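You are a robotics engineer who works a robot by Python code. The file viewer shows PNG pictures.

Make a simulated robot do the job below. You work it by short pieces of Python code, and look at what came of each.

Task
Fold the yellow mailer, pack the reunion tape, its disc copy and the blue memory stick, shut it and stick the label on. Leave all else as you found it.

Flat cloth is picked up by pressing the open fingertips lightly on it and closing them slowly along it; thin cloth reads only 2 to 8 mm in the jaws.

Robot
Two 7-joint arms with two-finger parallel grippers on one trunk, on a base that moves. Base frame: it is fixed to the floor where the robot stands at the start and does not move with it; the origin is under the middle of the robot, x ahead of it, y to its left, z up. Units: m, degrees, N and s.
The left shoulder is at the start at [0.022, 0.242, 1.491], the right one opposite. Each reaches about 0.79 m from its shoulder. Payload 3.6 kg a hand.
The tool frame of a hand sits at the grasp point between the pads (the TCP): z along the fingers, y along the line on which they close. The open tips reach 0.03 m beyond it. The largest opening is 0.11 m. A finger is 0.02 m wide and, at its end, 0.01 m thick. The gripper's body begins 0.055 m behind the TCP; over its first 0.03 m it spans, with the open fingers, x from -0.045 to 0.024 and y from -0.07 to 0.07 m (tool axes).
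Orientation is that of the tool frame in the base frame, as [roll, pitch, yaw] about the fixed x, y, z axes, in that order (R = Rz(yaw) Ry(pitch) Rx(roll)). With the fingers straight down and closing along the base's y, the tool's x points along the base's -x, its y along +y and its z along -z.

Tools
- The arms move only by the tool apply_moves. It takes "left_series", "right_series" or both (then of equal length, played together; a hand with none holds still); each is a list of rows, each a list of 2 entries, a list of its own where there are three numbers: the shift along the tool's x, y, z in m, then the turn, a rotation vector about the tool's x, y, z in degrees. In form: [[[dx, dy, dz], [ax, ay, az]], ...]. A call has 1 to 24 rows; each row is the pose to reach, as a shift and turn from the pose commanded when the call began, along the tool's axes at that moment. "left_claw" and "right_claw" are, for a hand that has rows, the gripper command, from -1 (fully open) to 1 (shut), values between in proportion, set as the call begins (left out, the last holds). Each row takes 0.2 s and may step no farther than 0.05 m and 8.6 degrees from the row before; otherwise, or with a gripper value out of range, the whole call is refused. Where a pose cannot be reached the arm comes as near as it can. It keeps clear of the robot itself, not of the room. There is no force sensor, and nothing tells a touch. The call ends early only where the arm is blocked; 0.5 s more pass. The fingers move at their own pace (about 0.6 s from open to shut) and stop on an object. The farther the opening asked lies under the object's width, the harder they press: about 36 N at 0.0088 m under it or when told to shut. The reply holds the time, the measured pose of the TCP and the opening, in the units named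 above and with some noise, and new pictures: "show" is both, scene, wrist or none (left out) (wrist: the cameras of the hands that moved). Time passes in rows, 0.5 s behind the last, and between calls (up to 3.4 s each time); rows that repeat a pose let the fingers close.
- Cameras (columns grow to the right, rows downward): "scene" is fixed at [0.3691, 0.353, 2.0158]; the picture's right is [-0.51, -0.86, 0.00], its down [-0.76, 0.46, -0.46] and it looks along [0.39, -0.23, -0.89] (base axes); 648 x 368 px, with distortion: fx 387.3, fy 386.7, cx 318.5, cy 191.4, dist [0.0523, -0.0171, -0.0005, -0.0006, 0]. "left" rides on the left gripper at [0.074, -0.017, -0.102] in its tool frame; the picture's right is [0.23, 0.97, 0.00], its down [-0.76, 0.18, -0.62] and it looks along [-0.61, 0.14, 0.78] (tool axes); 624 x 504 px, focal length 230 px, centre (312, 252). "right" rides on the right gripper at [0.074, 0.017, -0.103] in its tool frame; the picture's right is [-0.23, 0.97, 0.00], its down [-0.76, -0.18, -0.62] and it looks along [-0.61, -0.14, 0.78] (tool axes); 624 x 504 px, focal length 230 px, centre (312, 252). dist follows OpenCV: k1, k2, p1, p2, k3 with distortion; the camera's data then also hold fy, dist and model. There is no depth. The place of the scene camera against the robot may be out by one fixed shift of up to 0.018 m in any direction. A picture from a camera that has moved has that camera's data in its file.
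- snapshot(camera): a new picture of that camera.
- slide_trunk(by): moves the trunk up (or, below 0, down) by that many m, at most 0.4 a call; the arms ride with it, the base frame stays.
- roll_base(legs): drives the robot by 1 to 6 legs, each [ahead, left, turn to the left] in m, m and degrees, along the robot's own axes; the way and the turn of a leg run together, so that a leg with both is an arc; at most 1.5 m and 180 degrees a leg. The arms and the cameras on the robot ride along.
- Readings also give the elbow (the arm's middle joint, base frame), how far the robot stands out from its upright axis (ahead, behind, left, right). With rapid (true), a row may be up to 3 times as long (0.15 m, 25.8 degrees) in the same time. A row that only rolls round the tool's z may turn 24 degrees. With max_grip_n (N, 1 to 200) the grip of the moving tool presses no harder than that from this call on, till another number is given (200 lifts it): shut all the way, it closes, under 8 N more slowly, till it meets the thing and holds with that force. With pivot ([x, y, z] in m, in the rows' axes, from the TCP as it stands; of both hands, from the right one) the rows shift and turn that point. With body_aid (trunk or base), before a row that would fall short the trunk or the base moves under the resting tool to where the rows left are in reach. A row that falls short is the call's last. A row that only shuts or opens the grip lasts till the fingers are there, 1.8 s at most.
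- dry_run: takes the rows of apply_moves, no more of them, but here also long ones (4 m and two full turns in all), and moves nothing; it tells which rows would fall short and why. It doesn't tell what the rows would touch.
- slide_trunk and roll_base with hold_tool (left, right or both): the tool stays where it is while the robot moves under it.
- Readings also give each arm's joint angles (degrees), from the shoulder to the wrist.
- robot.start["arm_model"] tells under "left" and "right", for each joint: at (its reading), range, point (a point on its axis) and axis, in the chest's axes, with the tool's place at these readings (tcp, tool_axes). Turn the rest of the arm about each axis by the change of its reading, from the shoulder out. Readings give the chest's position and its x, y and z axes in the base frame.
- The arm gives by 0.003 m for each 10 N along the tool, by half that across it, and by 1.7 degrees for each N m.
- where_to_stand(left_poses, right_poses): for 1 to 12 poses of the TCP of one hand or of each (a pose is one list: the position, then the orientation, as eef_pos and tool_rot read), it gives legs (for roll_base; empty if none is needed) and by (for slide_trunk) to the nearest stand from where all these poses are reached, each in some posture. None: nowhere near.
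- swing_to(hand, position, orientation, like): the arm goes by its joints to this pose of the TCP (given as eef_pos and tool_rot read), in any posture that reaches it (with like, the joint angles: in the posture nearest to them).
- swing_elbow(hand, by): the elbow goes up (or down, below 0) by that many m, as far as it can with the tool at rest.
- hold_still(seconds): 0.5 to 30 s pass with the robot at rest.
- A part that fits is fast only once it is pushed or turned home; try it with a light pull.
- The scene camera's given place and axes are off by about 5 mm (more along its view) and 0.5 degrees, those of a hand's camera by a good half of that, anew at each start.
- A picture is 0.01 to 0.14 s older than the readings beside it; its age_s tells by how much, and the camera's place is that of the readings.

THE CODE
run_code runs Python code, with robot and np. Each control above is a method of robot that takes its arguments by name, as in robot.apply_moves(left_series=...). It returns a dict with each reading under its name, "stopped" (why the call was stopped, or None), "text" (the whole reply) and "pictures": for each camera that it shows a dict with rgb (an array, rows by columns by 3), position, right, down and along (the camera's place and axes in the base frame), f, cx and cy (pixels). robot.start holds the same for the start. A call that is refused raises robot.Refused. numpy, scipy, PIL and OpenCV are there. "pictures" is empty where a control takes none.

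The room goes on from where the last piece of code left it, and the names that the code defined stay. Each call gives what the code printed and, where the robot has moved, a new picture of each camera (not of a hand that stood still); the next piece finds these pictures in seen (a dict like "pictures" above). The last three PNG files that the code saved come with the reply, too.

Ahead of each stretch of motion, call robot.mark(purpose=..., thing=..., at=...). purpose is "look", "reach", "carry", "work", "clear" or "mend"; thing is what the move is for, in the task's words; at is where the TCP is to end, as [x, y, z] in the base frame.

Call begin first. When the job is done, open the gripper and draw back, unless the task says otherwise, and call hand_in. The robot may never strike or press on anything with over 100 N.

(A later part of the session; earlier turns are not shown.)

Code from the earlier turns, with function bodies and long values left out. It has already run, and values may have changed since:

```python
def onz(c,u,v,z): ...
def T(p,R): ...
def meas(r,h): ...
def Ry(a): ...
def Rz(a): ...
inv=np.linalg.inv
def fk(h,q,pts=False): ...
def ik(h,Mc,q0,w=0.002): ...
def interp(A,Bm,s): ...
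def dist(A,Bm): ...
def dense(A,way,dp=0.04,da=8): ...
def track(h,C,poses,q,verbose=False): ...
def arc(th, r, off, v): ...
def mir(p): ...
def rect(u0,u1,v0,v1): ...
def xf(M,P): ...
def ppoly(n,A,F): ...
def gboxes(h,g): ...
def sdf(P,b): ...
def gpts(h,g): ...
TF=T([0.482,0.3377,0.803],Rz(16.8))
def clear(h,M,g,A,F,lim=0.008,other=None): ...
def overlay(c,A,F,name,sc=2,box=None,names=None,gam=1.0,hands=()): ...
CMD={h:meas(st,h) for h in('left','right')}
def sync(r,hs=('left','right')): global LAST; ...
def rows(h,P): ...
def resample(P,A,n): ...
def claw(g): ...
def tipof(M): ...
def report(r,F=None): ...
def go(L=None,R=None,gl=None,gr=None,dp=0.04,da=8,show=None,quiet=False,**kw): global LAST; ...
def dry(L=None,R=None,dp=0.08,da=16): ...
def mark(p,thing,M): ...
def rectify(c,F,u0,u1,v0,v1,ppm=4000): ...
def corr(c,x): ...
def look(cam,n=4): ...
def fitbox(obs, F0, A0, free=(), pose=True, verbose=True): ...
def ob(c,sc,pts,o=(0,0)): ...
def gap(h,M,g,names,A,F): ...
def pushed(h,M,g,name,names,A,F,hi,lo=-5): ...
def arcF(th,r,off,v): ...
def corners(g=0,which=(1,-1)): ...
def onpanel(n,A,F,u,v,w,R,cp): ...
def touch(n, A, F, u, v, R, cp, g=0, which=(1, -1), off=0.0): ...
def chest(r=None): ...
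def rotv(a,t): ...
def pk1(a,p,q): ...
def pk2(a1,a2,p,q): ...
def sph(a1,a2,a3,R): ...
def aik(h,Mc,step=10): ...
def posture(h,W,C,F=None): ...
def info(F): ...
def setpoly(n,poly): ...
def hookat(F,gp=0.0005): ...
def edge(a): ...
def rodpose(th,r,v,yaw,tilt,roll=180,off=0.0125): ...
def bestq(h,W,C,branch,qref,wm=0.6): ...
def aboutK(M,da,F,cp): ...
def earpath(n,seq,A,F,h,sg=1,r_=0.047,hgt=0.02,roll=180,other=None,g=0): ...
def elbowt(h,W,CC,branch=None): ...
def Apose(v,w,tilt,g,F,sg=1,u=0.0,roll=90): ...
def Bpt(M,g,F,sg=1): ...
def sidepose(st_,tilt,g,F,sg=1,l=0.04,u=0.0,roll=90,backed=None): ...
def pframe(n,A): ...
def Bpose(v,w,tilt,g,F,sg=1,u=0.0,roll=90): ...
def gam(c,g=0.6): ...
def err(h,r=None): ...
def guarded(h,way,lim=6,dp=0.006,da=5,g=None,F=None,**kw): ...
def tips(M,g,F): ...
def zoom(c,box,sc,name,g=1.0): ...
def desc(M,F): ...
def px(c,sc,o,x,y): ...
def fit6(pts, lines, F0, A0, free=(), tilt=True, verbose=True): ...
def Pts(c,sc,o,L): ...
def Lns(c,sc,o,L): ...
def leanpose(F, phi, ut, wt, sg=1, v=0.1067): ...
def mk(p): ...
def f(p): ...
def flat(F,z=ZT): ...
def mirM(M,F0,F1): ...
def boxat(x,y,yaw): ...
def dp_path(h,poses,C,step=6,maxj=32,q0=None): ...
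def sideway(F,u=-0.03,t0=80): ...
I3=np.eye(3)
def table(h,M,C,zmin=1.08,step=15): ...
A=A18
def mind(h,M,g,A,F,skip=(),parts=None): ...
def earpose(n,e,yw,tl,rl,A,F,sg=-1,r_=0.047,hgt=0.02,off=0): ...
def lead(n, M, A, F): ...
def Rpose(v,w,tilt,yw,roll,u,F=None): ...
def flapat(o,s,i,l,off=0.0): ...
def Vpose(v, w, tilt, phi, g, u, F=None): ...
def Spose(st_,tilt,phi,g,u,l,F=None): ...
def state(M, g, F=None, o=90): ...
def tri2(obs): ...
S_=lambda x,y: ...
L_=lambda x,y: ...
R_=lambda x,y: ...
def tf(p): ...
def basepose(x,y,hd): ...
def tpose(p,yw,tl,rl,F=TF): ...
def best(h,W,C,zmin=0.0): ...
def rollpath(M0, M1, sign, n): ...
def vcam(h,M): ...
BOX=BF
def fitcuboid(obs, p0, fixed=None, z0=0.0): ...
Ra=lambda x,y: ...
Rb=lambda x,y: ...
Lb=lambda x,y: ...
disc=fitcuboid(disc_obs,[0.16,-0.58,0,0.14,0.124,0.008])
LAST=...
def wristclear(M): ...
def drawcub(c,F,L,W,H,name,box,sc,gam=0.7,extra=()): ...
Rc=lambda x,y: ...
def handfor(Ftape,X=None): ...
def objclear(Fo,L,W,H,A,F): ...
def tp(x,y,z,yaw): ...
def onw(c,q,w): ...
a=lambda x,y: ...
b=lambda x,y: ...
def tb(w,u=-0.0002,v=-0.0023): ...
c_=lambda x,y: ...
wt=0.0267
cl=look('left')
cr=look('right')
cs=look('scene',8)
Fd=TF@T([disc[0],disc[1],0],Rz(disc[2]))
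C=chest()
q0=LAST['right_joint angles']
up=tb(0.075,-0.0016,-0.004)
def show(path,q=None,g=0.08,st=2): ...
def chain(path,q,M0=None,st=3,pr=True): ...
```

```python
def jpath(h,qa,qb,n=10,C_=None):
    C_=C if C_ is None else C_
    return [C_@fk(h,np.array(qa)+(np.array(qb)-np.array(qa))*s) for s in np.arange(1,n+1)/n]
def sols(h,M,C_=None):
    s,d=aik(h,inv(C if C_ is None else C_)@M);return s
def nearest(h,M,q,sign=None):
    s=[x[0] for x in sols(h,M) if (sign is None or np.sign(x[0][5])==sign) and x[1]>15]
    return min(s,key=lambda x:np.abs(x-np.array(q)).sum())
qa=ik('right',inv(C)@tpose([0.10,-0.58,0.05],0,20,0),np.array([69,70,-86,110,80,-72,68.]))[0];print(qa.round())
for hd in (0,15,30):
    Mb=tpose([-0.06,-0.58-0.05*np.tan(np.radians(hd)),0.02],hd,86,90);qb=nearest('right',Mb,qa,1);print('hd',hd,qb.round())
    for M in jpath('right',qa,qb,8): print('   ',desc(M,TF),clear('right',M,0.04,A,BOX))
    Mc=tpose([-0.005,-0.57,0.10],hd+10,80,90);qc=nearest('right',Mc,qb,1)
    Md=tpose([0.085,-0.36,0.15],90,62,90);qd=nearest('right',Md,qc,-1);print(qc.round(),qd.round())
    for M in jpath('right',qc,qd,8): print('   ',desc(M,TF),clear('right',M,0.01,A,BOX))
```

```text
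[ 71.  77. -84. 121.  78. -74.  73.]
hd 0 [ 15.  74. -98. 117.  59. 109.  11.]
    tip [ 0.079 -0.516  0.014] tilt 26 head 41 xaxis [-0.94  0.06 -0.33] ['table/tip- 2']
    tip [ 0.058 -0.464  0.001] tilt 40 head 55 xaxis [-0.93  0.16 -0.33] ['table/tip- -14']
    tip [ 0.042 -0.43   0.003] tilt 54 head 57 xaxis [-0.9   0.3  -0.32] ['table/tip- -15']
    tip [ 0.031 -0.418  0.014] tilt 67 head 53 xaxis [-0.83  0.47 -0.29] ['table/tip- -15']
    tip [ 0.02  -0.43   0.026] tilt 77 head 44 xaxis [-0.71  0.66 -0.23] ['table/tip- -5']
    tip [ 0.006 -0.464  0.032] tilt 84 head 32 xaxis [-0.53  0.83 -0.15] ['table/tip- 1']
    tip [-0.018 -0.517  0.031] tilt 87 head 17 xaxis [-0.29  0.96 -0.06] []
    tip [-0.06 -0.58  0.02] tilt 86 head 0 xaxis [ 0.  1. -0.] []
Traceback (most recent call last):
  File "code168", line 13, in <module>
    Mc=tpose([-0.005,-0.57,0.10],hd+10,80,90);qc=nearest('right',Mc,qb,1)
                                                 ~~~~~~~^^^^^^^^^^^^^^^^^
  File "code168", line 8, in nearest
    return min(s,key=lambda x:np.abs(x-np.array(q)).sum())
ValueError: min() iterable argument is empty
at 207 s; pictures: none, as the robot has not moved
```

```python
mid=tpose([0.1,-0.36,0.1],85,15,0)
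p0=tpose([0.245,-0.58,0.03],0,8,180)
pp,ro=rollpath(mid,p0,-1,12)
M,q=chain([up,mid]+pp+[tpose([0.243,-0.58,0.003],0,8,180),tpose([0.115,-0.58,0.003],0,15,180)],q0,st=8)
for hd in (0,20):
    M1=tpose([0.11,-0.58,0.03],0,20,180);pin0=tpose([-0.06,-0.58-0.05*np.tan(np.radians(hd)),0.035],hd,80,90)
    pp,ro=rollpath(M1,pin0,0,14);print('to pinch',hd,ro)
    M2,q2=chain([M1]+pp+[tpose([-0.055,-0.58-0.045*np.tan(np.radians(hd)),0.004],hd,88,90),tpose([-0.01,-0.58,0.004],hd,88,90)],q,M,st=4)
    M3,q3=chain([tpose([0.0,-0.578,0.04],hd,82,90),tpose([0.05,-0.56,0.12],hd+10,60,90),tpose([0.09,-0.48,0.16],55,48,90),tpose([0.09,-0.36,0.16],90,52,90),tpose([0.095,-0.2,0.08],90,62,90),tpose([0.095,-0.22,0.04],90,40,90)],q2,M2,st=3)
```

```text
39 worst 0.0
   [ 0.095 -0.191  0.04 ] [ 72.  19. -82.  96.  96. -86.  10.]
   [ 0.1  -0.36  0.1 ] [ 79.  46. -78. 112. 110. -94.   8.]
   [ 0.148 -0.433  0.076] [ 75.  49. -74. 102. 107. -97. -36.]
   [ 0.197 -0.507  0.053] [ 72.  49. -70.  89. 103. -97. -81.]
   [ 0.245 -0.58   0.03 ] [  71.   45.  -67.   71.   96.  -94. -128.]
   [ 0.115 -0.58   0.003] [  55.   69.  -69.  110.   80.  -78. -113.]
to pinch 0 -90.00000000000001
33 worst 0.0
   [ 0.11 -0.58  0.03] [  55.   73.  -68.  117.   76.  -76. -109.]
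   [ 0.087 -0.58   0.029] [  49.   80.  -70.  126.   57.  -65. -114.]
   [ 0.064 -0.58   0.029] [  43.   85.  -73.  133.   33.  -58. -113.]
   [ 0.04 -0.58  0.03] [  36.   88.  -78.  136.    7.  -57. -108.]
   [ 0.016 -0.58   0.03 ] [  30.   89.  -84.  137.  -17.  -63. -102.]
   [-0.009 -0.58   0.032] [  24.   87.  -89.  136.  -33.  -74. -101.]
   [-0.034 -0.58   0.033] [  19.   84.  -94.  131.  -44.  -88. -102.]
   [-0.06  -0.58   0.035] [  14.   79.  -96.  126.  -50. -102. -105.]
   [-0.01  -0.58   0.004] [  18.   70.  -93.  111.  -51. -102. -100.]
   [-0.01  -0.58   0.004] [  18.   70.  -93.  111.  -51. -102. -100.]
31 worst 0.0876
   [-0.005 -0.579  0.022] [  20.   74.  -93.  118.  -50.  -97. -105.]
   [ 0.021 -0.571  0.072] [  28.   88.  -89.  135.  -43.  -75. -123.]
   [ 0.05 -0.56  0.12] [  34.   99.  -74.  142.  -20.  -45. -148.]
   [ 0.066 -0.529  0.135] [  17.  103.  -47.  140.   -8.  -24. -170.]
   [ 0.081 -0.499  0.15 ] [ -10.  112.  -15.  133.  -14.   -4. -170.]
   [ 0.09  -0.459  0.16 ] [ -25.  116.    6.  125.  -27.   16. -170.]
   [ 0.09  -0.399  0.16 ] [ -53.  115.   40.  118.  -44.   32. -170.]
   [ 0.091 -0.333  0.147] [ -64.  126.   50.  115.  -44.   32. -170.]
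   [ 0.093 -0.253  0.107] [ -64.  143.   44.  115.  -26.   11. -170.]
   [ 0.095 -0.205  0.07 ] [ -64.  145.   43.  117.  -23.    6. -170.]
   [ 0.095 -0.22   0.04 ] [ -64.  145.   42.  116.  -65.   11. -133.]
   [ 0.095 -0.22   0.04 ] [ -64.  145.   42.  116.  -65.   11. -133.]
to pinch 20 -104.91237851754717
33 worst 0.0
   [ 0.11 -0.58  0.03] [  55.   73.  -68.  117.   76.  -76. -109.]
   [ 0.087 -0.582  0.029] [  49.   82.  -69.  125.   60.  -59. -122.]
   [ 0.064 -0.585  0.029] [  43.   89.  -73.  129.   36.  -43. -126.]
   [ 0.04  -0.587  0.029] [  39.   94.  -81.  131.   -1.  -33. -115.]
   [ 0.016 -0.59   0.03 ] [ 37.  96. -90. 130. -41. -36. -96.]
   [-0.009 -0.592  0.032] [ 33.  95. -96. 127. -64. -49. -87.]
   [-0.034 -0.595  0.033] [  29.   93. -101.  122.  -74.  -66.  -88.]
   [-0.06  -0.598  0.035] [  26.   89. -105.  116.  -78.  -84.  -92.]
   [-0.01  -0.58   0.004] [  28.   76. -102.  103.  -75.  -88.  -89.]
   [-0.01  -0.58   0.004] [  28.   76. -102.  103.  -75.  -88.  -89.]
28 worst 0.0876
   [-0.005 -0.579  0.022] [  30.   81. -102.  110.  -75.  -81.  -93.]
   [ 0.021 -0.57   0.072] [  36.   95.  -94.  126.  -78.  -51. -106.]
   [ 0.05 -0.56  0.12] [  38.  104.  -75.  133.  -65.  -16. -126.]
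   [ 0.074 -0.511  0.144] [   2.  106.  -27.  131.  -58.    3. -136.]
   [ 0.09  -0.459  0.16 ] [ -28.  109.   13.  125.  -54.   21. -148.]
   [ 0.09  -0.399  0.16 ] [ -53.  115.   40.  118.  -44.   32. -170.]
   [ 0.091 -0.333  0.147] [ -64.  126.   50.  115.  -44.   32. -170.]
   [ 0.093 -0.253  0.107] [ -64.  143.   44.  115.  -26.   11. -170.]
   [ 0.095 -0.205  0.07 ] [ -64.  145.   43.  117.  -23.    6. -170.]
   [ 0.095 -0.22   0.04 ] [ -64.  145.   42.  116.  -65.   11. -133.]
   [ 0.095 -0.22   0.04 ] [ -64.  145.   42.  116.  -65.   11. -133.]
at 207 s; pictures: none, as the robot has not moved
```

```python
DL,DW,DH=0.142,0.125,0.01
for hd in (0,15):
    pin=tpose([-0.012,-0.58,0.004],hd,89,90);Fd1=TF@T([-0.035+0.071,-0.58,0],I3);XD=inv(pin)@Fd1
    qp=ik('right',inv(C)@pin,np.array([22,72,-95,108,-60,-95,-95.]))[0]
    Mc=tpose([0.0,-0.575,0.05],hd+3,84,90);_,qc=chain([Mc],qp,pin,pr=False)
    Md=tpose([0.088,-0.30,0.165],90,58,90)
    for qd in [x[0] for x in sols('right',Md) if x[0][5]>0 and x[0][4]<-30 and x[1]>10][::3]: print('   cand',qd.round())
    qd=nearest('right',Md,[70,50,-85,110,-85,45,-145],1);print(hd,qp.round(),qc.round(),qd.round())
    JP=jpath('right',qc,qd,12)
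    for M in JP:
        cs_=xf(inv(TF)@M@XD,[[sx*DL/2,sy*DW/2,0] for sx in(-1,1) for sy in(-1,1)])
        print('   ',desc(M,TF),'case zmin %.3f'%cs_[:,2].min(),objclear(M@XD,DL,DW,DH,A,BOX),clear('right',M,0.01,A,BOX))
    chain(JP,qc,Mc,st=3)
```

```text
cand [  86.   57.  -93.  113.  -64.   43. -162.]
   cand [  49.   48.  -45.  113.  -98.   71. -156.]
0 [  18.   69.  -93.  110.  -52. -103.  -99.] [  22.   80.  -93.  124.  -52.  -92. -108.] [  59.   53.  -59.  113.  -88.   61. -156.]
    tip [ 0.029 -0.543  0.042] tilt 82 head 9 xaxis [-0.15  0.99  0.05] case zmin 0.019 (0.1701, 'wR') []
    tip [ 0.054 -0.509  0.039] tilt 80 head 16 xaxis [-0.26  0.96  0.09] case zmin 0.010 (0.1294, 'wR') []
    tip [ 0.075 -0.474  0.041] tilt 79 head 23 xaxis [-0.37  0.92  0.12] case zmin 0.008 (0.0911, 'wR') ['table/body -2']
    tip [ 0.092 -0.439  0.047] tilt 77 head 31 xaxis [-0.49  0.86  0.13] case zmin 0.011 (0.0473, 'oR') ['table/body -8']
    tip [ 0.103 -0.406  0.057] tilt 76 head 39 xaxis [-0.6   0.79  0.13] case zmin 0.019 (0.0057, 'oR') ['table/body 4']
    tip [ 0.111 -0.376  0.069] tilt 75 head 47 xaxis [-0.7   0.7   0.12] case zmin 0.029 (-0.0064, 'iR') []
    tip [ 0.113 -0.351  0.083] tilt 73 head 55 xaxis [-0.79  0.6   0.1 ] case zmin 0.040 (-0.0065, 'oR') []
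    tip [ 0.113 -0.331  0.097] tilt 71 head 62 xaxis [-0.87  0.49  0.07] case zmin 0.052 (-0.0065, 'wR') []
    tip [ 0.11  -0.315  0.113] tilt 68 head 70 xaxis [-0.93  0.37  0.04] case zmin 0.064 (-0.0063, 'wR') []
    tip [ 0.104 -0.305  0.129] tilt 65 head 77 xaxis [-0.97  0.24  0.02] case zmin 0.076 (-0.0063, 'lid') []
    tip [ 0.097 -0.3    0.147] tilt 62 head 83 xaxis [-0.99  0.12  0.01] case zmin 0.088 (-0.0033, 'lid') []
    tip [ 0.088 -0.3    0.165] tilt 58 head 90 xaxis [-1. -0.  0.] case zmin 0.100 (0.0178, 'lid') []
24 worst 0.0001
   [ 0.014 -0.559  0.046] [  25.   79.  -93.  124.  -54.  -86. -110.]
   [ 0.054 -0.509  0.039] [  33.   75.  -92.  122.  -57.  -68. -115.]
   [ 0.083 -0.456  0.044] [  41.   72.  -92.  121.  -61.  -50. -120.]
   [ 0.103 -0.406  0.057] [  49.   69.  -93.  119.  -66.  -33. -124.]
   [ 0.112 -0.364  0.076] [  57.   66.  -93.  118.  -74.  -16. -124.]
   [ 0.113 -0.331  0.097] [  80.   62. -110.  117. -105.  -10.  -93.]
   [ 0.107 -0.31   0.121] [ 108.   52. -137.  115. -120.  -19.  -65.]
   [ 0.097 -0.3    0.147] [ 120.   44. -145.  114. -142.  -25.  -38.]
   [ 0.088 -0.3    0.165] [ 125.   43. -145.  113. -158.  -30.  -19.]
   cand [  86.   57.  -93.  113.  -64.   43. -162.]
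   cand [  49.   48.  -45.  113.  -98.   71. -156.]
15 [ 23.  74. -98. 105. -69. -92. -92.] [ 28.  85. -97. 118. -73. -78. -99.] [  59.   53.  -59.  113.  -88.   61. -156.]
    tip [ 0.027 -0.55   0.038] tilt 81 head 21 xaxis [-0.36  0.93  0.02] case zmin 0.016 (0.1834, 'wR') []
    tip [ 0.051 -0.522  0.031] tilt 78 head 26 xaxis [-0.43  0.9   0.03] case zmin 0.003 (0.1573, 'wR') []
    tip [ 0.072 -0.492  0.028] tilt 75 head 31 xaxis [-0.5   0.86  0.04] case zmin -0.005 (0.1248, 'oR') ['table/body -7']
    tip [ 0.089 -0.463  0.03 ] tilt 73 head 36 xaxis [-0.58  0.81  0.05] case zmin -0.008 (0.0878, 'oR') ['table/body -14']
    tip [ 0.102 -0.433  0.037] tilt 71 head 42 xaxis [-0.66  0.75  0.05] case zmin -0.007 (0.0519, 'oR') ['table/body -4']
    tip [ 0.112 -0.405  0.047] tilt 69 head 48 xaxis [-0.73  0.68  0.05] case zmin -0.001 (0.0181, 'oR') []
    tip [ 0.117 -0.38   0.06 ] tilt 67 head 55 xaxis [-0.81  0.59  0.04] case zmin 0.009 (-0.0063, 'K') []
    tip [ 0.118 -0.356  0.077] tilt 65 head 62 xaxis [-0.87  0.49  0.03] case zmin 0.021 (-0.0065, 'eKR') []
    tip [ 0.116 -0.337  0.096] tilt 63 head 69 xaxis [-0.93  0.38  0.02] case zmin 0.036 (-0.0065, 'sR') []
    tip [ 0.11  -0.32   0.117] tilt 62 head 76 xaxis [-0.97  0.26  0.01] case zmin 0.054 (-0.0064, 'wR') []
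    tip [ 0.1   -0.308  0.14 ] tilt 60 head 83 xaxis [-0.99  0.13  0.01] case zmin 0.073 (-0.0065, 'lid') []
    tip [ 0.088 -0.3    0.165] tilt 58 head 90 xaxis [-1. -0.  0.] case zmin 0.094 (-0.0047, 'lid') []
24 worst 0.0001
   [ 0.013 -0.562  0.044] [  30.   84.  -96.  118.  -74.  -72. -101.]
   [ 0.051 -0.522  0.031] [  36.   80.  -94.  117.  -75.  -55. -108.]
   [ 0.08  -0.478  0.029] [  43.   76.  -92.  117.  -76.  -39. -115.]
   [ 0.102 -0.433  0.037] [  50.   72.  -92.  116.  -78.  -23. -120.]
   [ 0.114 -0.393  0.054] [  58.   68.  -92.  115.  -84.   -8. -121.]
   [ 0.118 -0.356  0.077] [  89.   62. -121.  115. -110.   -9.  -87.]
   [ 0.113 -0.328  0.107] [ 112.   50. -143.  114. -120.  -18.  -64.]
   [ 0.1   -0.308  0.14 ] [ 120.   45. -145.  113. -147.  -24.  -33.]
   [ 0.088 -0.3    0.165] [ 125.   43. -145.  113. -158.  -30.  -19.]
at 207 s; pictures: none, as the robot has not moved
```

```python
r=go(R=[tb(0.02,-0.002,-0.004),tb(0.075,-0.003,-0.006)],dp=0.018)
cl=look('left');overlay(cl,A,BOX,'c.png',3.6,(250,70,560,320),gam=0.7)
```

```text
left tip [-0.0053  0.1172  0.1394] err mm [ 0.5 -0.2 -1.2] deg 0.2 w 0.035 q [ 81.  63. -89. 142.  60. -78. -95.] elb t 0.47 z 1.13
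right tip [-0.0001 -0.0239  0.0885] err mm [1.8 3.9 1.2] deg 0.1 w 0.1084 q [ 78.  20. -80. 100. 102. -90.  15.] elb t -0.36 z 1.08
t 208.5 stopped None
at 209 s; pictures: scene, right, c.png
```

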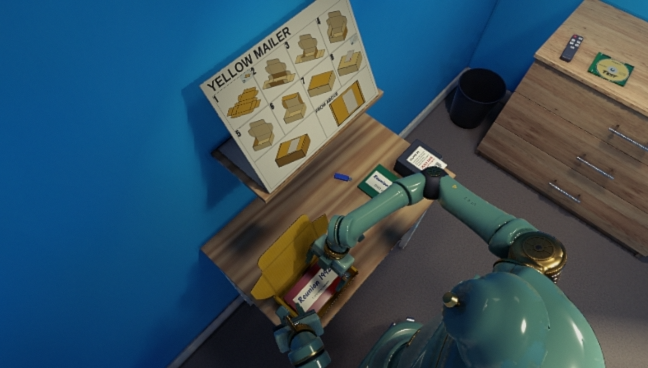

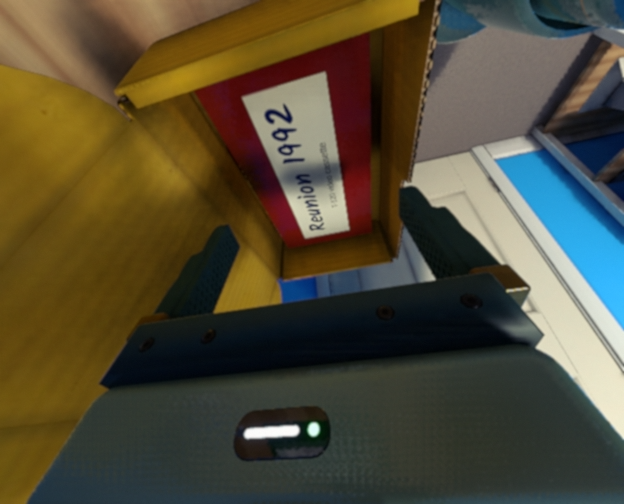

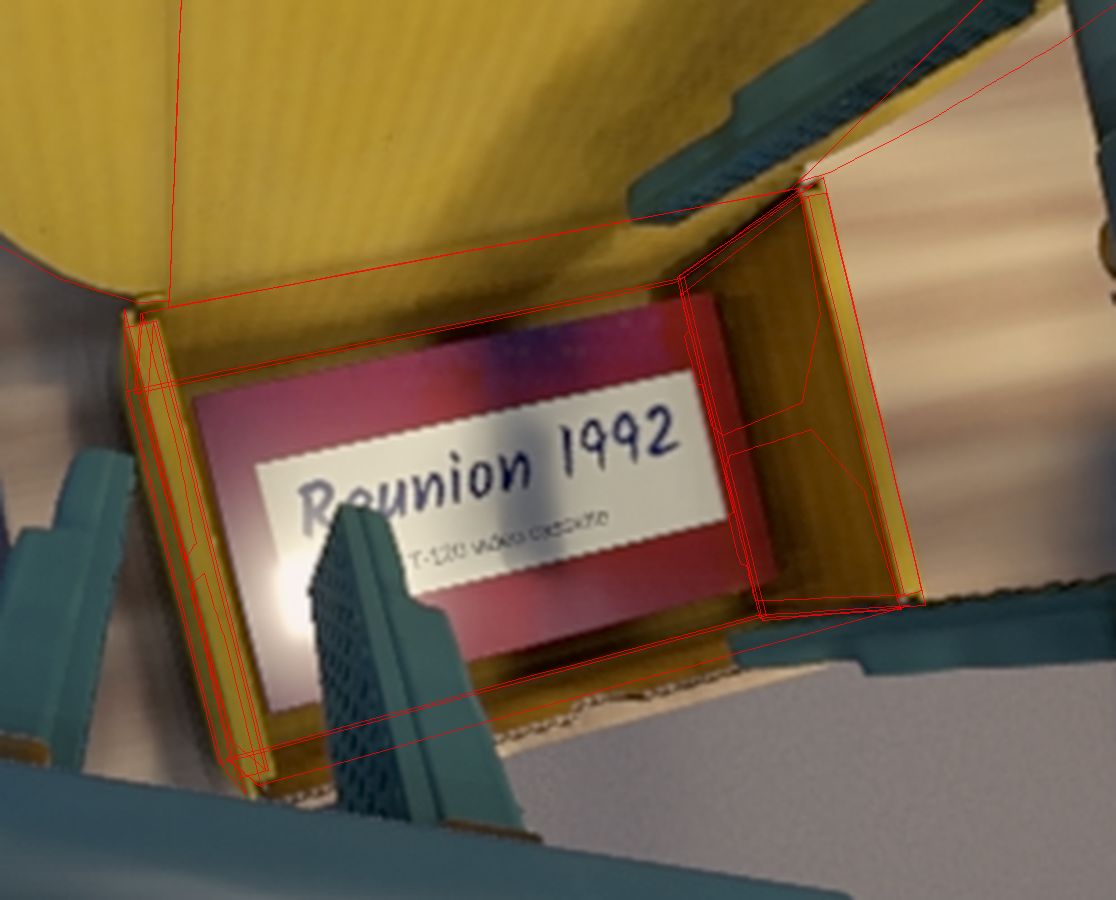

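```python
A['K']=86.5;A['F']=85.5
C=chest();q0=LAST['right_joint angles']
m1=tpose([0.09,-0.27,0.095],90,18,0);mid=tpose([0.105,-0.39,0.09],85,12,0)
p0=tpose([0.246,-0.581,0.028],0,8,180)
pp,ro=rollpath(mid,p0,-1,11)
for M in dense(CMD['right'],[m1,mid]+pp,0.04,9):
    cc=clear('right',M,0.07,A,BOX)
    if cc: print(desc(M,TF),cc)
chain([m1,mid]+pp,q0,st=6)
mark('reach','disc copy',p0)
r=go(R=[m1,mid]+pp,gr=0.05,dp=0.042,da=8.5)
cr=look('right');drawcub(cr,Fd,disc[3],disc[4],disc[5],'r.png',(60,40,560,400),2.2)
```

```text
tip [ 0.208 -0.529  0.045] tilt 7 head 28 xaxis [ 0.9  -0.44  0.07] ['shelf/wrist 23']
tip [ 0.22  -0.546  0.039] tilt 7 head 18 xaxis [ 0.95 -0.3   0.1 ] ['shelf/wrist 20']
tip [ 0.233 -0.564  0.034] tilt 7 head 8 xaxis [ 0.98 -0.15  0.12] ['shelf/wrist 20']
tip [ 0.246 -0.581  0.028] tilt 8 head -0 xaxis [ 0.99 -0.    0.14] ['shelf/wrist 25']
29 worst 0.0
   [ 0.092 -0.219  0.091] [ 78.  25. -80. 103. 104. -91.  14.]
   [ 0.105 -0.39   0.09 ] [ 79.  48. -79. 111. 110. -96.   6.]
   [ 0.143 -0.442  0.073] [ 75.  50. -75. 103. 108. -97. -30.]
   [ 0.182 -0.494  0.056] [ 73.  50. -72.  93. 104. -98. -66.]
   [ 0.22  -0.546  0.039] [  71.   48.  -69.   80.  100.  -96. -103.]
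   [ 0.246 -0.581  0.028] [  71.   45.  -68.   70.   96.  -93. -129.]
left tip [-0.0052  0.1171  0.1393] err mm [ 0.7 -0.3 -1.2] deg 0.1 w 0.035 q [ 81.  63. -89. 142.  60. -78. -95.] elb t 0.47 z 1.13
right tip [ 0.1509 -0.4132  0.0259] err mm [-0.1  2.8 -0.8] deg 0.2 w 0.0493 q [  70.   45.  -67.   70.   96.  -94. -129.] elb t -0.48 z 1.08
t 214.7 stopped None
at 215 s; pictures: scene, right, r.png
```

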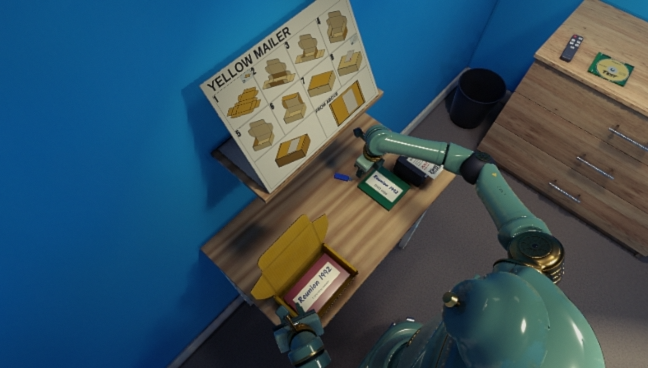

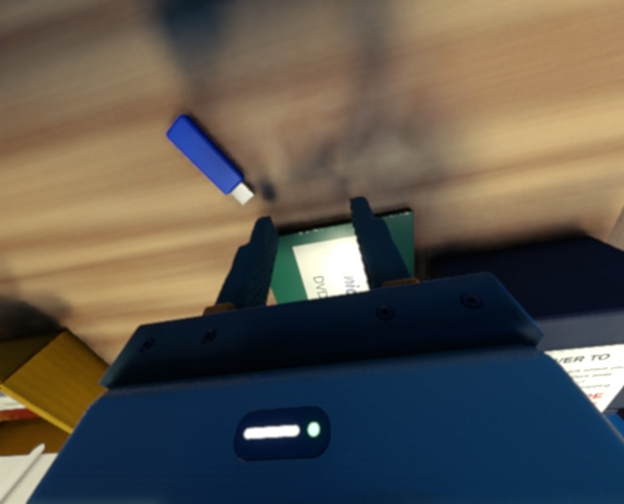

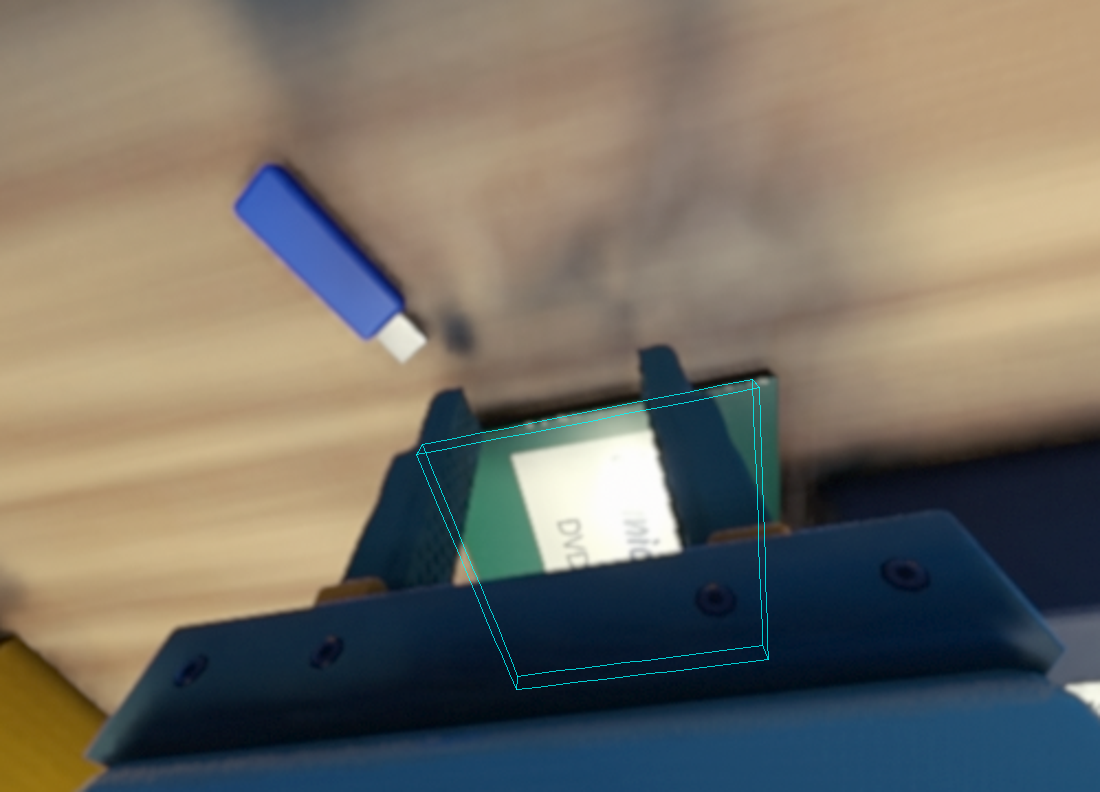

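```python
ZTF=TF[2,3];print(ZTF)
def ont(c,q,z): return tf(onz(c,q[0],q[1],ZTF+z)).round(4)
a=lambda x,y:px(cr,2.2,(60,40),x,y)
for n,q,z in[('far right top',a(778,378),.01),('far right bot',a(771,370),0),('far top',a(480,428),.01),('far bot',a(480,414),0),('left',a(466,540),.01),('left',a(478,582),.01),('right',a(780,520),.01),
 ('st',a(234,207),.008),('st',a(267,164),.008),('st',a(404,303),.008),('st',a(368,340),.008),('plug',a(403,363),.006),('plug',a(427,340),.006)]: print(n,ont(cr,q,z))
cs=look('scene',8);zoom(cs,(320,140,470,230),7,'s.png',0.7)
```

```text
0.803
far right top [ 0.2284 -0.6477  0.01  ]
far right bot [ 0.2272 -0.6487  0.    ]
far top [ 0.232  -0.5481  0.01  ]
far bot [ 0.233  -0.5467  0.    ]
left [ 0.1858 -0.5275  0.01  ]
left [ 0.1634 -0.5252  0.01  ]
right [ 0.1705 -0.6475  0.01  ]
st [ 0.3133 -0.5001  0.008 ]
st [ 0.3205 -0.5149  0.008 ]
st [ 0.2773 -0.5376  0.008 ]
st [ 0.269  -0.5218  0.008 ]
plug [ 0.2588 -0.5291  0.006 ]
plug [ 0.2643 -0.5397  0.006 ]
at 215 s; pictures: s.png
```

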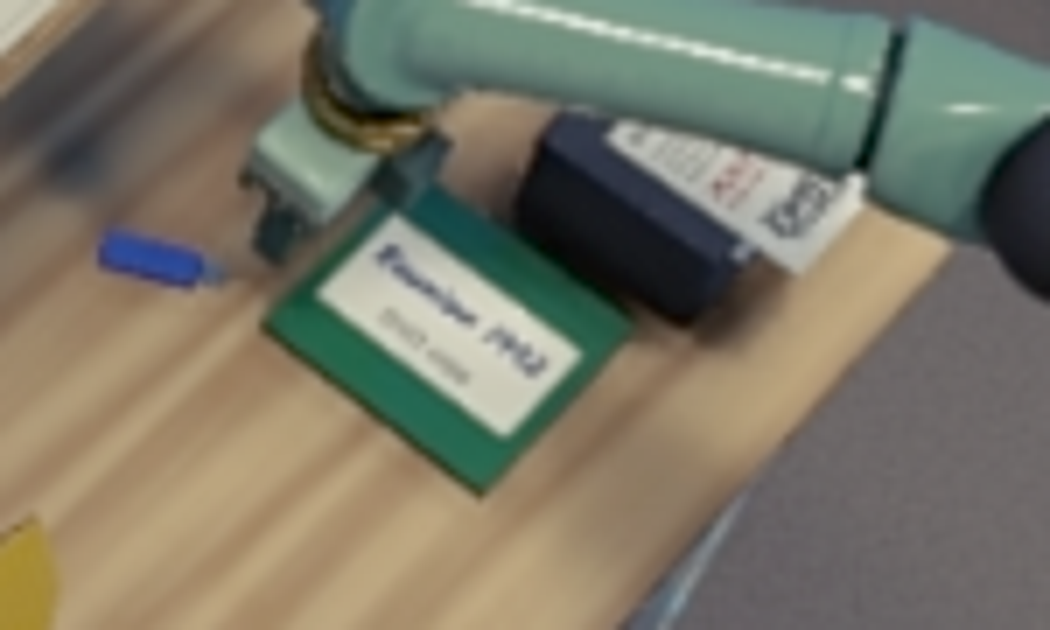

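```python
STICK=dict(x=0.295,y=-0.5186,yaw=np.degrees(np.arctan2(0.0222,0.0438)));print(STICK)
pa_=tpose([0.247,-0.589,0.0055],-1,8,180);pb_=tpose([0.117,-0.586,0.0055],0,8,180)
mark('work','disc copy',pb_)
r=go(R=[pa_,tpose([0.236,-0.589,0.0055],-1,8,180),pb_],dp=0.014)
print(desc(meas(r,'right'),TF))
cs=look('scene',6);zoom(cs,(330,150,480,260),6,'s.png',0.7)
cr=look('right');cl=look('left');zoom(cl,(480,0,624,260),4,'l.png',0.7)
```

```text
{'x': 0.295, 'y': -0.5186, 'yaw': np.float64(26.878139752098647)}
left tip [-0.0054  0.117   0.1395] err mm [ 0.4 -0.4 -1.1] deg 0.1 w 0.035 q [ 81.  63. -89. 142.  60. -78. -95.] elb t 0.47 z 1.13
right tip [ 0.0229 -0.417   0.004 ] err mm [ 0.9  4.  -0.2] deg 0.3 w 0.0493 q [  58.   65.  -68.  104.   90.  -86. -116.] elb t -0.55 z 1.09
t 217.5 stopped None
tip [ 0.118 -0.582  0.005] tilt 8 head 2 xaxis [0.99 0.   0.14]
at 218 s; pictures: scene, right, s.png, l.png
```

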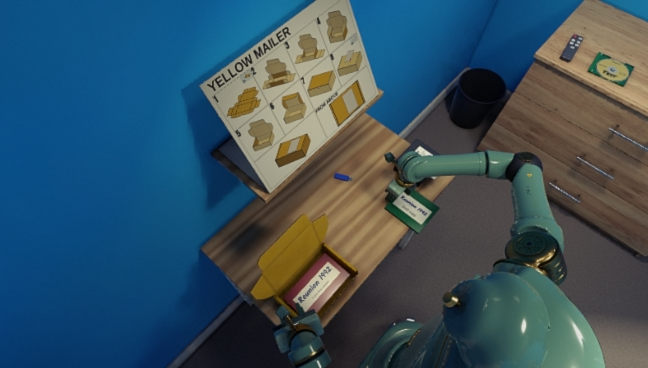

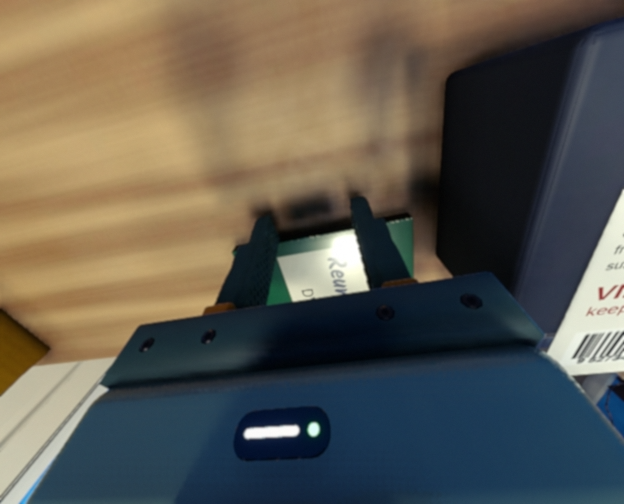

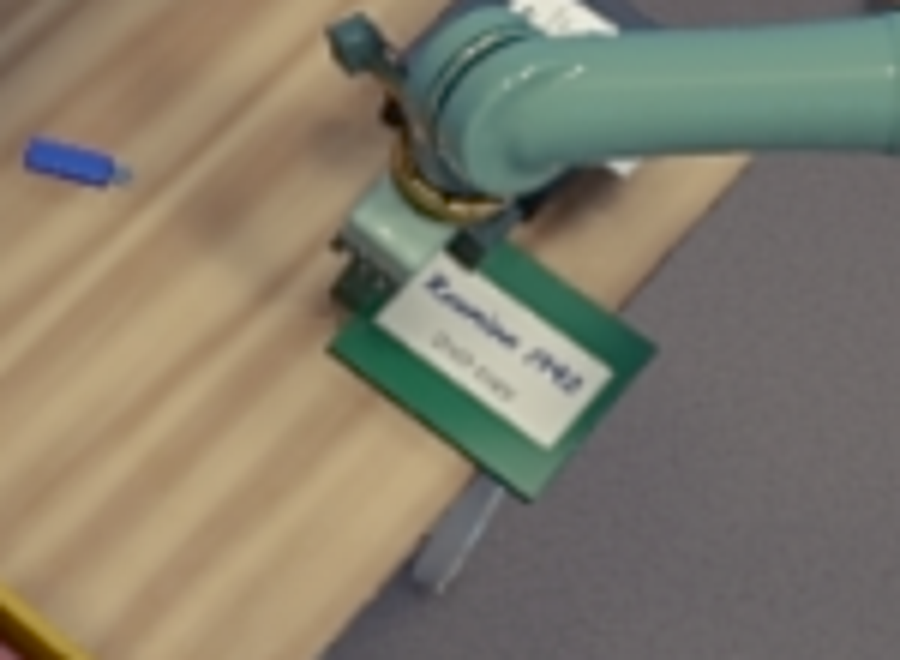

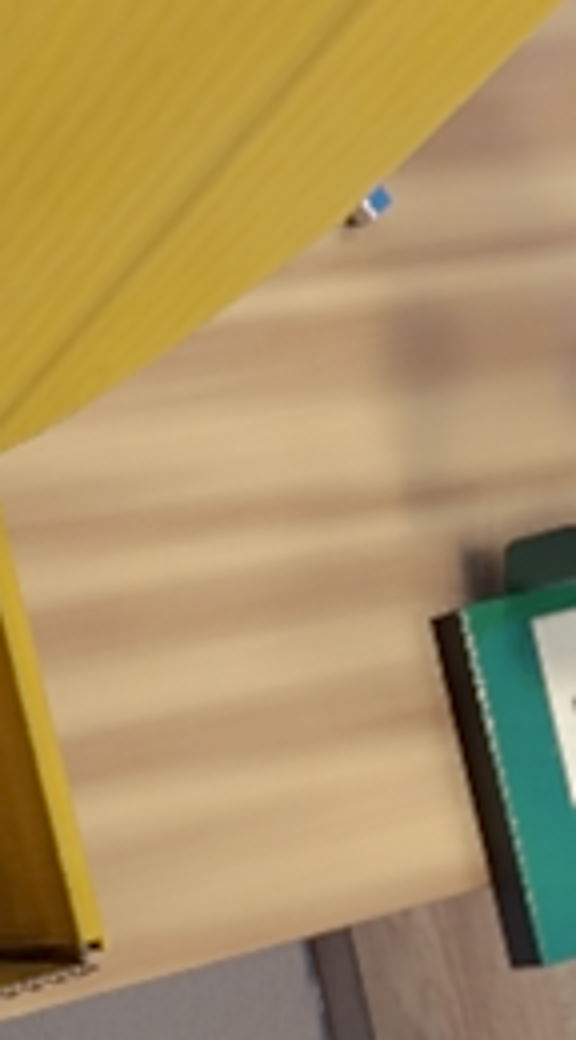

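```python
s_=lambda x,y:px(cs,6,(330,150),x,y);l_=lambda x,y:px(cl,4,(480,0),x,y)
for n,c,q,z in[('S far left',cs,s_(331,344),.01),('S near left',cs,s_(532,497),.01),('S near right',cs,s_(658,347),.01),('S edge',cs,s_(475,470),0),('S edge',cs,s_(620,305),0),
  ('L far left top',cl,l_(462,610),.01),('L far left bot',cl,l_(432,620),0),('L near left top',cl,l_(543,966),.01),('L near left bot',cl,l_(511,968),0),('L edge',cl,l_(485,887),0),('L edge',cl,l_(200,965),0),
  ('R far right',cr,(413,218),.01),('R far left',cr,(233,251),.01)]: print(n,ont(c,q,z))
C=chest();q0=LAST['right_joint angles']
M1=tpose([0.122,-0.585,0.032],0,14,180);pin0=tpose([-0.058,-0.586,0.04],0,80,90);pin1=tpose([-0.056,-0.586,0.006],0,89,90);pin=tpose([-0.012,-0.586,0.006],0,89,90)
pp,ro=rollpath(M1,pin0,0,14)
pp=[T(M[:3,3]+[0,0,0.035*np.sin(np.pi*(i+1)/14)],M[:3,:3]) for i,M in enumerate(pp)]
Fd1=TF@T([0.036,-0.584,0],I3)
def dclear(h,M,g,Fo,L,W,H):
    b=np.array([[-L/2,L/2],[-W/2,W/2],[0,H]]);return min((round(float(sdf(xf(inv(Fo)@M,p),b).min()),3),k) for k,p in gpts(h,g).items())
for M in [M1]+pp+[pin1,pin]: print(desc(M,TF),clear('right',M,0.04,A,BOX),dclear('right',M,0.04,Fd1,DL,DW,DH))
chain([M1]+pp+[pin1,pin],q0,st=5);dry(R=[M1]+pp+[pin1,pin])
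```

```text
S far left [ 0.1066 -0.5179  0.01  ]
S near left [-0.0319 -0.5188  0.01  ]
S near right [-0.0309 -0.6412  0.01  ]
S edge [ 0.0014 -0.5153 -0.    ]
S edge [ 0.001  -0.6546 -0.    ]
L far left top [ 0.1054 -0.5161  0.01  ]
L far left bot [ 0.1056 -0.5187  0.    ]
L near left top [-0.0314 -0.515   0.01  ]
L near left bot [-0.0321 -0.5174  0.    ]
L edge [ 0.0008 -0.5142  0.    ]
L edge [ 0.0019 -0.3821  0.    ]
R far right [ 0.1056 -0.645   0.01  ]
R far left [ 0.1062 -0.5254  0.01  ]
tip [ 0.122 -0.585  0.032] tilt 14 head -0 xaxis [0.97 0.   0.24] [] (0.02, 'tip+')
tip [ 0.11  -0.585  0.039] tilt 19 head 0 xaxis [0.94 0.11 0.32] [] (0.025, 'tip-')
tip [ 0.098 -0.585  0.046] tilt 23 head -0 xaxis [0.89 0.22 0.39] [] (0.03, 'tip-')
tip [ 0.086 -0.585  0.053] tilt 28 head 0 xaxis [0.83 0.33 0.45] [] (0.034, 'tip-')
tip [ 0.073 -0.585  0.059] tilt 33 head -0 xaxis [0.76 0.43 0.49] [] (0.037, 'tip-')
tip [ 0.061 -0.585  0.063] tilt 38 head -0 xaxis [0.67 0.53 0.52] [] (0.038, 'tip-')
tip [ 0.048 -0.585  0.066] tilt 42 head 0 xaxis [0.58 0.62 0.53] [] (0.038, 'tip-')
tip [ 0.036 -0.586  0.068] tilt 47 head -0 xaxis [0.48 0.71 0.52] [] (0.037, 'tip-')
tip [ 0.023 -0.586  0.068] tilt 52 head -0 xaxis [0.39 0.78 0.49] [] (0.034, 'tip-')
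tip [ 0.01  -0.586  0.066] tilt 56 head -0 xaxis [0.29 0.85 0.44] [] (0.03, 'tip-')
tip [-0.003 -0.586  0.063] tilt 61 head -0 xaxis [0.21 0.9  0.38] [] (0.025, 'tip-')
tip [-0.017 -0.586  0.058] tilt 66 head -0 xaxis [0.14 0.94 0.3 ] [] (0.019, 'tip-')
tip [-0.03  -0.586  0.053] tilt 71 head -0 xaxis [0.07 0.97 0.21] [] (0.014, 'tip-')
tip [-0.044 -0.586  0.047] tilt 75 head -0 xaxis [0.03 0.99 0.11] [] (0.018, 'tip-')
tip [-0.058 -0.586  0.04 ] tilt 80 head 0 xaxis [-0.  1. -0.] [] (0.028, 'tip-')
tip [-0.056 -0.586  0.006] tilt 89 head 0 xaxis [-0.  1. -0.] [] (0.026, 'tip+')
tip [-0.012 -0.586  0.006] tilt 89 head 0 xaxis [-0.  1. -0.] [] (0.014, 'tip-')
33 worst 0.0035
   [ 0.122 -0.585  0.032] [  58.   69.  -66.  110.   87.  -84. -113.]
   [ 0.092 -0.585  0.05 ] [  52.   80.  -67.  126.   68.  -70. -121.]
   [ 0.061 -0.585  0.063] [  45.   90.  -71.  137.   39.  -58. -122.]
   [ 0.029 -0.586  0.068] [  39.   95.  -81.  142.    2.  -57. -113.]
   [-0.003 -0.586  0.063] [  30.   94.  -90.  141.  -29.  -70. -105.]
   [-0.037 -0.586  0.05 ] [  22.   87.  -97.  133.  -45.  -89. -103.]
   [-0.056 -0.586  0.006] [  15.   70.  -97.  111.  -51. -112.  -94.]
   [-0.012 -0.586  0.006] [  21.   70.  -96.  110.  -51. -104.  -98.]
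17 rows: every row is in reach
at 218 s; pictures: scene
```

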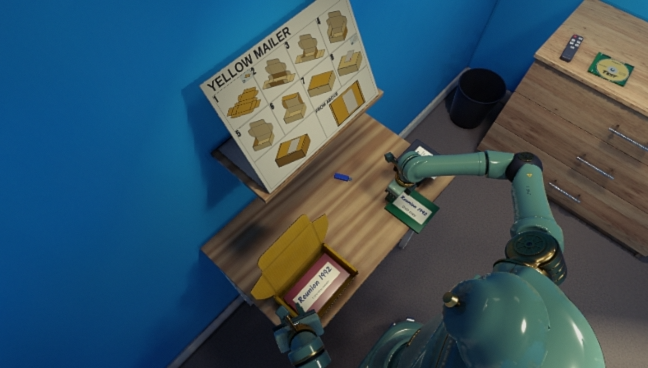

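```python
M1=tpose([0.122,-0.586,0.03],0,14,180);pin0=tpose([-0.058,-0.586,0.04],0,80,90);pin1=tpose([-0.052,-0.586,0.008],0,88,90);pin=tpose([-0.013,-0.586,0.006],0,90,90)
pp,ro=rollpath(M1,pin0,0,14)
pp=[T(M[:3,3]+[0,0,0.024*np.sin(np.pi*((i+1)/14)**1.5)],M[:3,:3]) for i,M in enumerate(pp)]
print([dclear('right',M,0.04,Fd1,DL,DW,DH)[0] for M in pp]);chain([M1]+pp+[pin1,pin],q0,st=5)
mark('reach','disc copy',pin)
r=go(R=[M1]+pp+[pin1,pin],gr=0.04,dp=0.03,da=8.4)
print(desc(meas(r,'right'),TF))
cr=look('right');Fd1=TF@T([0.037,-0.583,0],I3);drawcub(cr,Fd1,0.138,0.122,0.0095,'r.png',(120,0,520,340),2.6)
```

```text
[0.017, 0.017, 0.018, 0.019, 0.02, 0.022, 0.023, 0.023, 0.022, 0.02, 0.017, 0.013, 0.018, 0.028]
33 worst 0.0
   [ 0.122 -0.586  0.03 ] [  58.   69.  -66.  110.   86.  -83. -114.]
   [ 0.092 -0.586  0.035] [  50.   79.  -68.  124.   65.  -68. -121.]
   [ 0.061 -0.586  0.045] [  43.   88.  -72.  135.   35.  -57. -121.]
   [ 0.029 -0.586  0.055] [  36.   93.  -80.  140.   -1.  -57. -111.]
   [-0.003 -0.586  0.057] [  29.   93.  -89.  140.  -29.  -70. -104.]
   [-0.037 -0.586  0.049] [  21.   86.  -96.  133.  -45.  -89. -103.]
   [-0.052 -0.586  0.008] [  15.   71.  -96.  112.  -51. -110.  -96.]
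   [-0.013 -0.586  0.006] [  19.   70.  -95.  110.  -51. -105.  -97.]
left tip [-0.0052  0.117   0.1392] err mm [ 0.7 -0.4 -1.3] deg 0.2 w 0.035 q [ 81.  63. -89. 142.  60. -78. -95.] elb t 0.47 z 1.13
right tip [-0.1059 -0.4209  0.0036] err mm [ 2.1  0.1 -1.1] deg 0.2 w 0.0396 q [  19.   69.  -94.  109.  -52. -104.  -97.] elb t -0.57 z 1.05
t 221.7 stopped None
tip [-0.011 -0.586  0.005] tilt 90 head 0 xaxis [-0.  1.  0.]
at 222 s; pictures: scene, right, r.png
```

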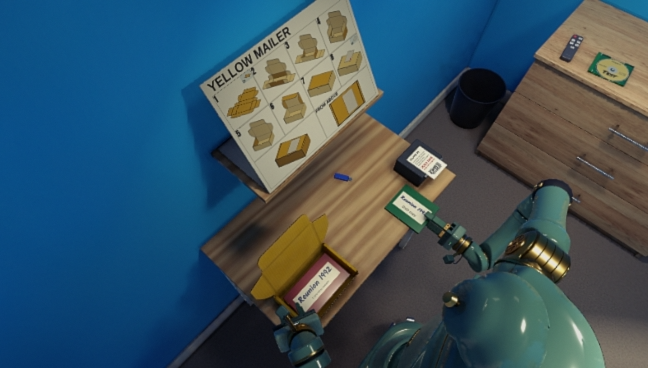

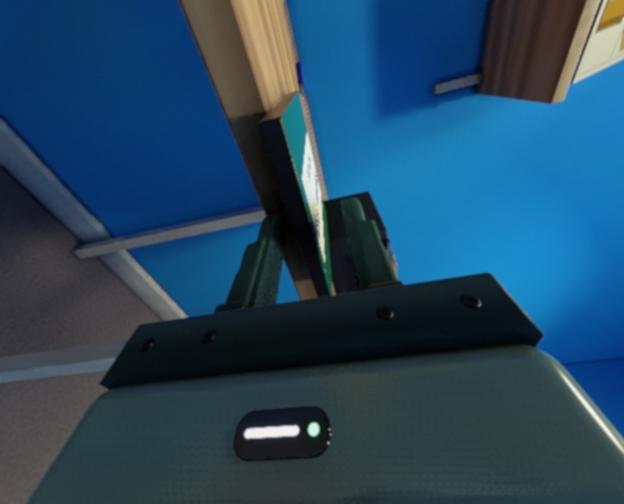

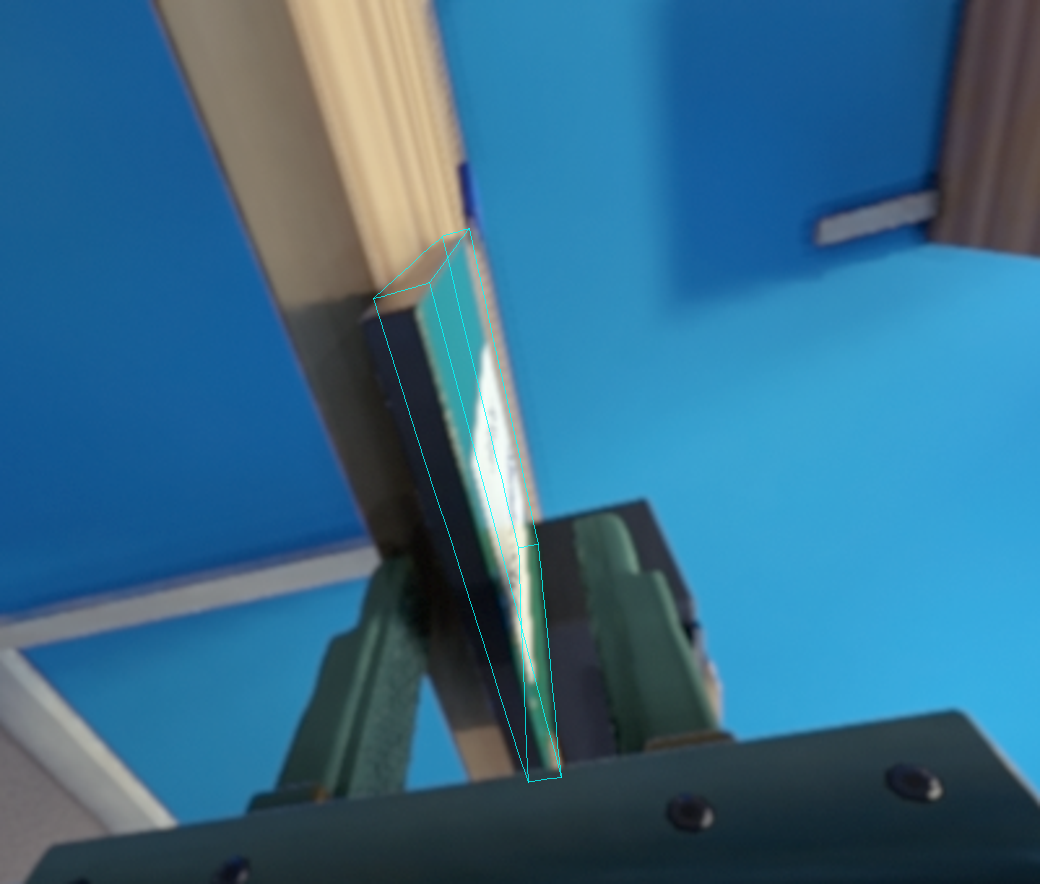

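```python
pin2=tpose([-0.013,-0.586,0.0052],0,90,90)
r=go(R=[pin2],gr=0.0,max_grip_n=25)
cr=look('right');cs=look('scene',6);cl=look('left')
zoom(cr,(200,60,420,320),4,'r.png',0.6);zoom(cs,(330,150,480,260),6,'s.png',0.7)
```

```text
left tip [-0.0053  0.117   0.1395] err mm [ 0.5 -0.4 -1.1] deg 0.1 w 0.035 q [ 81.  63. -89. 142.  60. -78. -95.] elb t 0.47 z 1.13
right tip [-0.1065 -0.4201  0.0023] err mm [ 1.5  0.9 -1.7] deg 0.3 w 0.0098 q [  19.   69.  -94.  109.  -52. -104.  -97.] elb t -0.56 z 1.05
t 223.6 stopped None
at 224 s; pictures: scene, right, r.png, s.png
```

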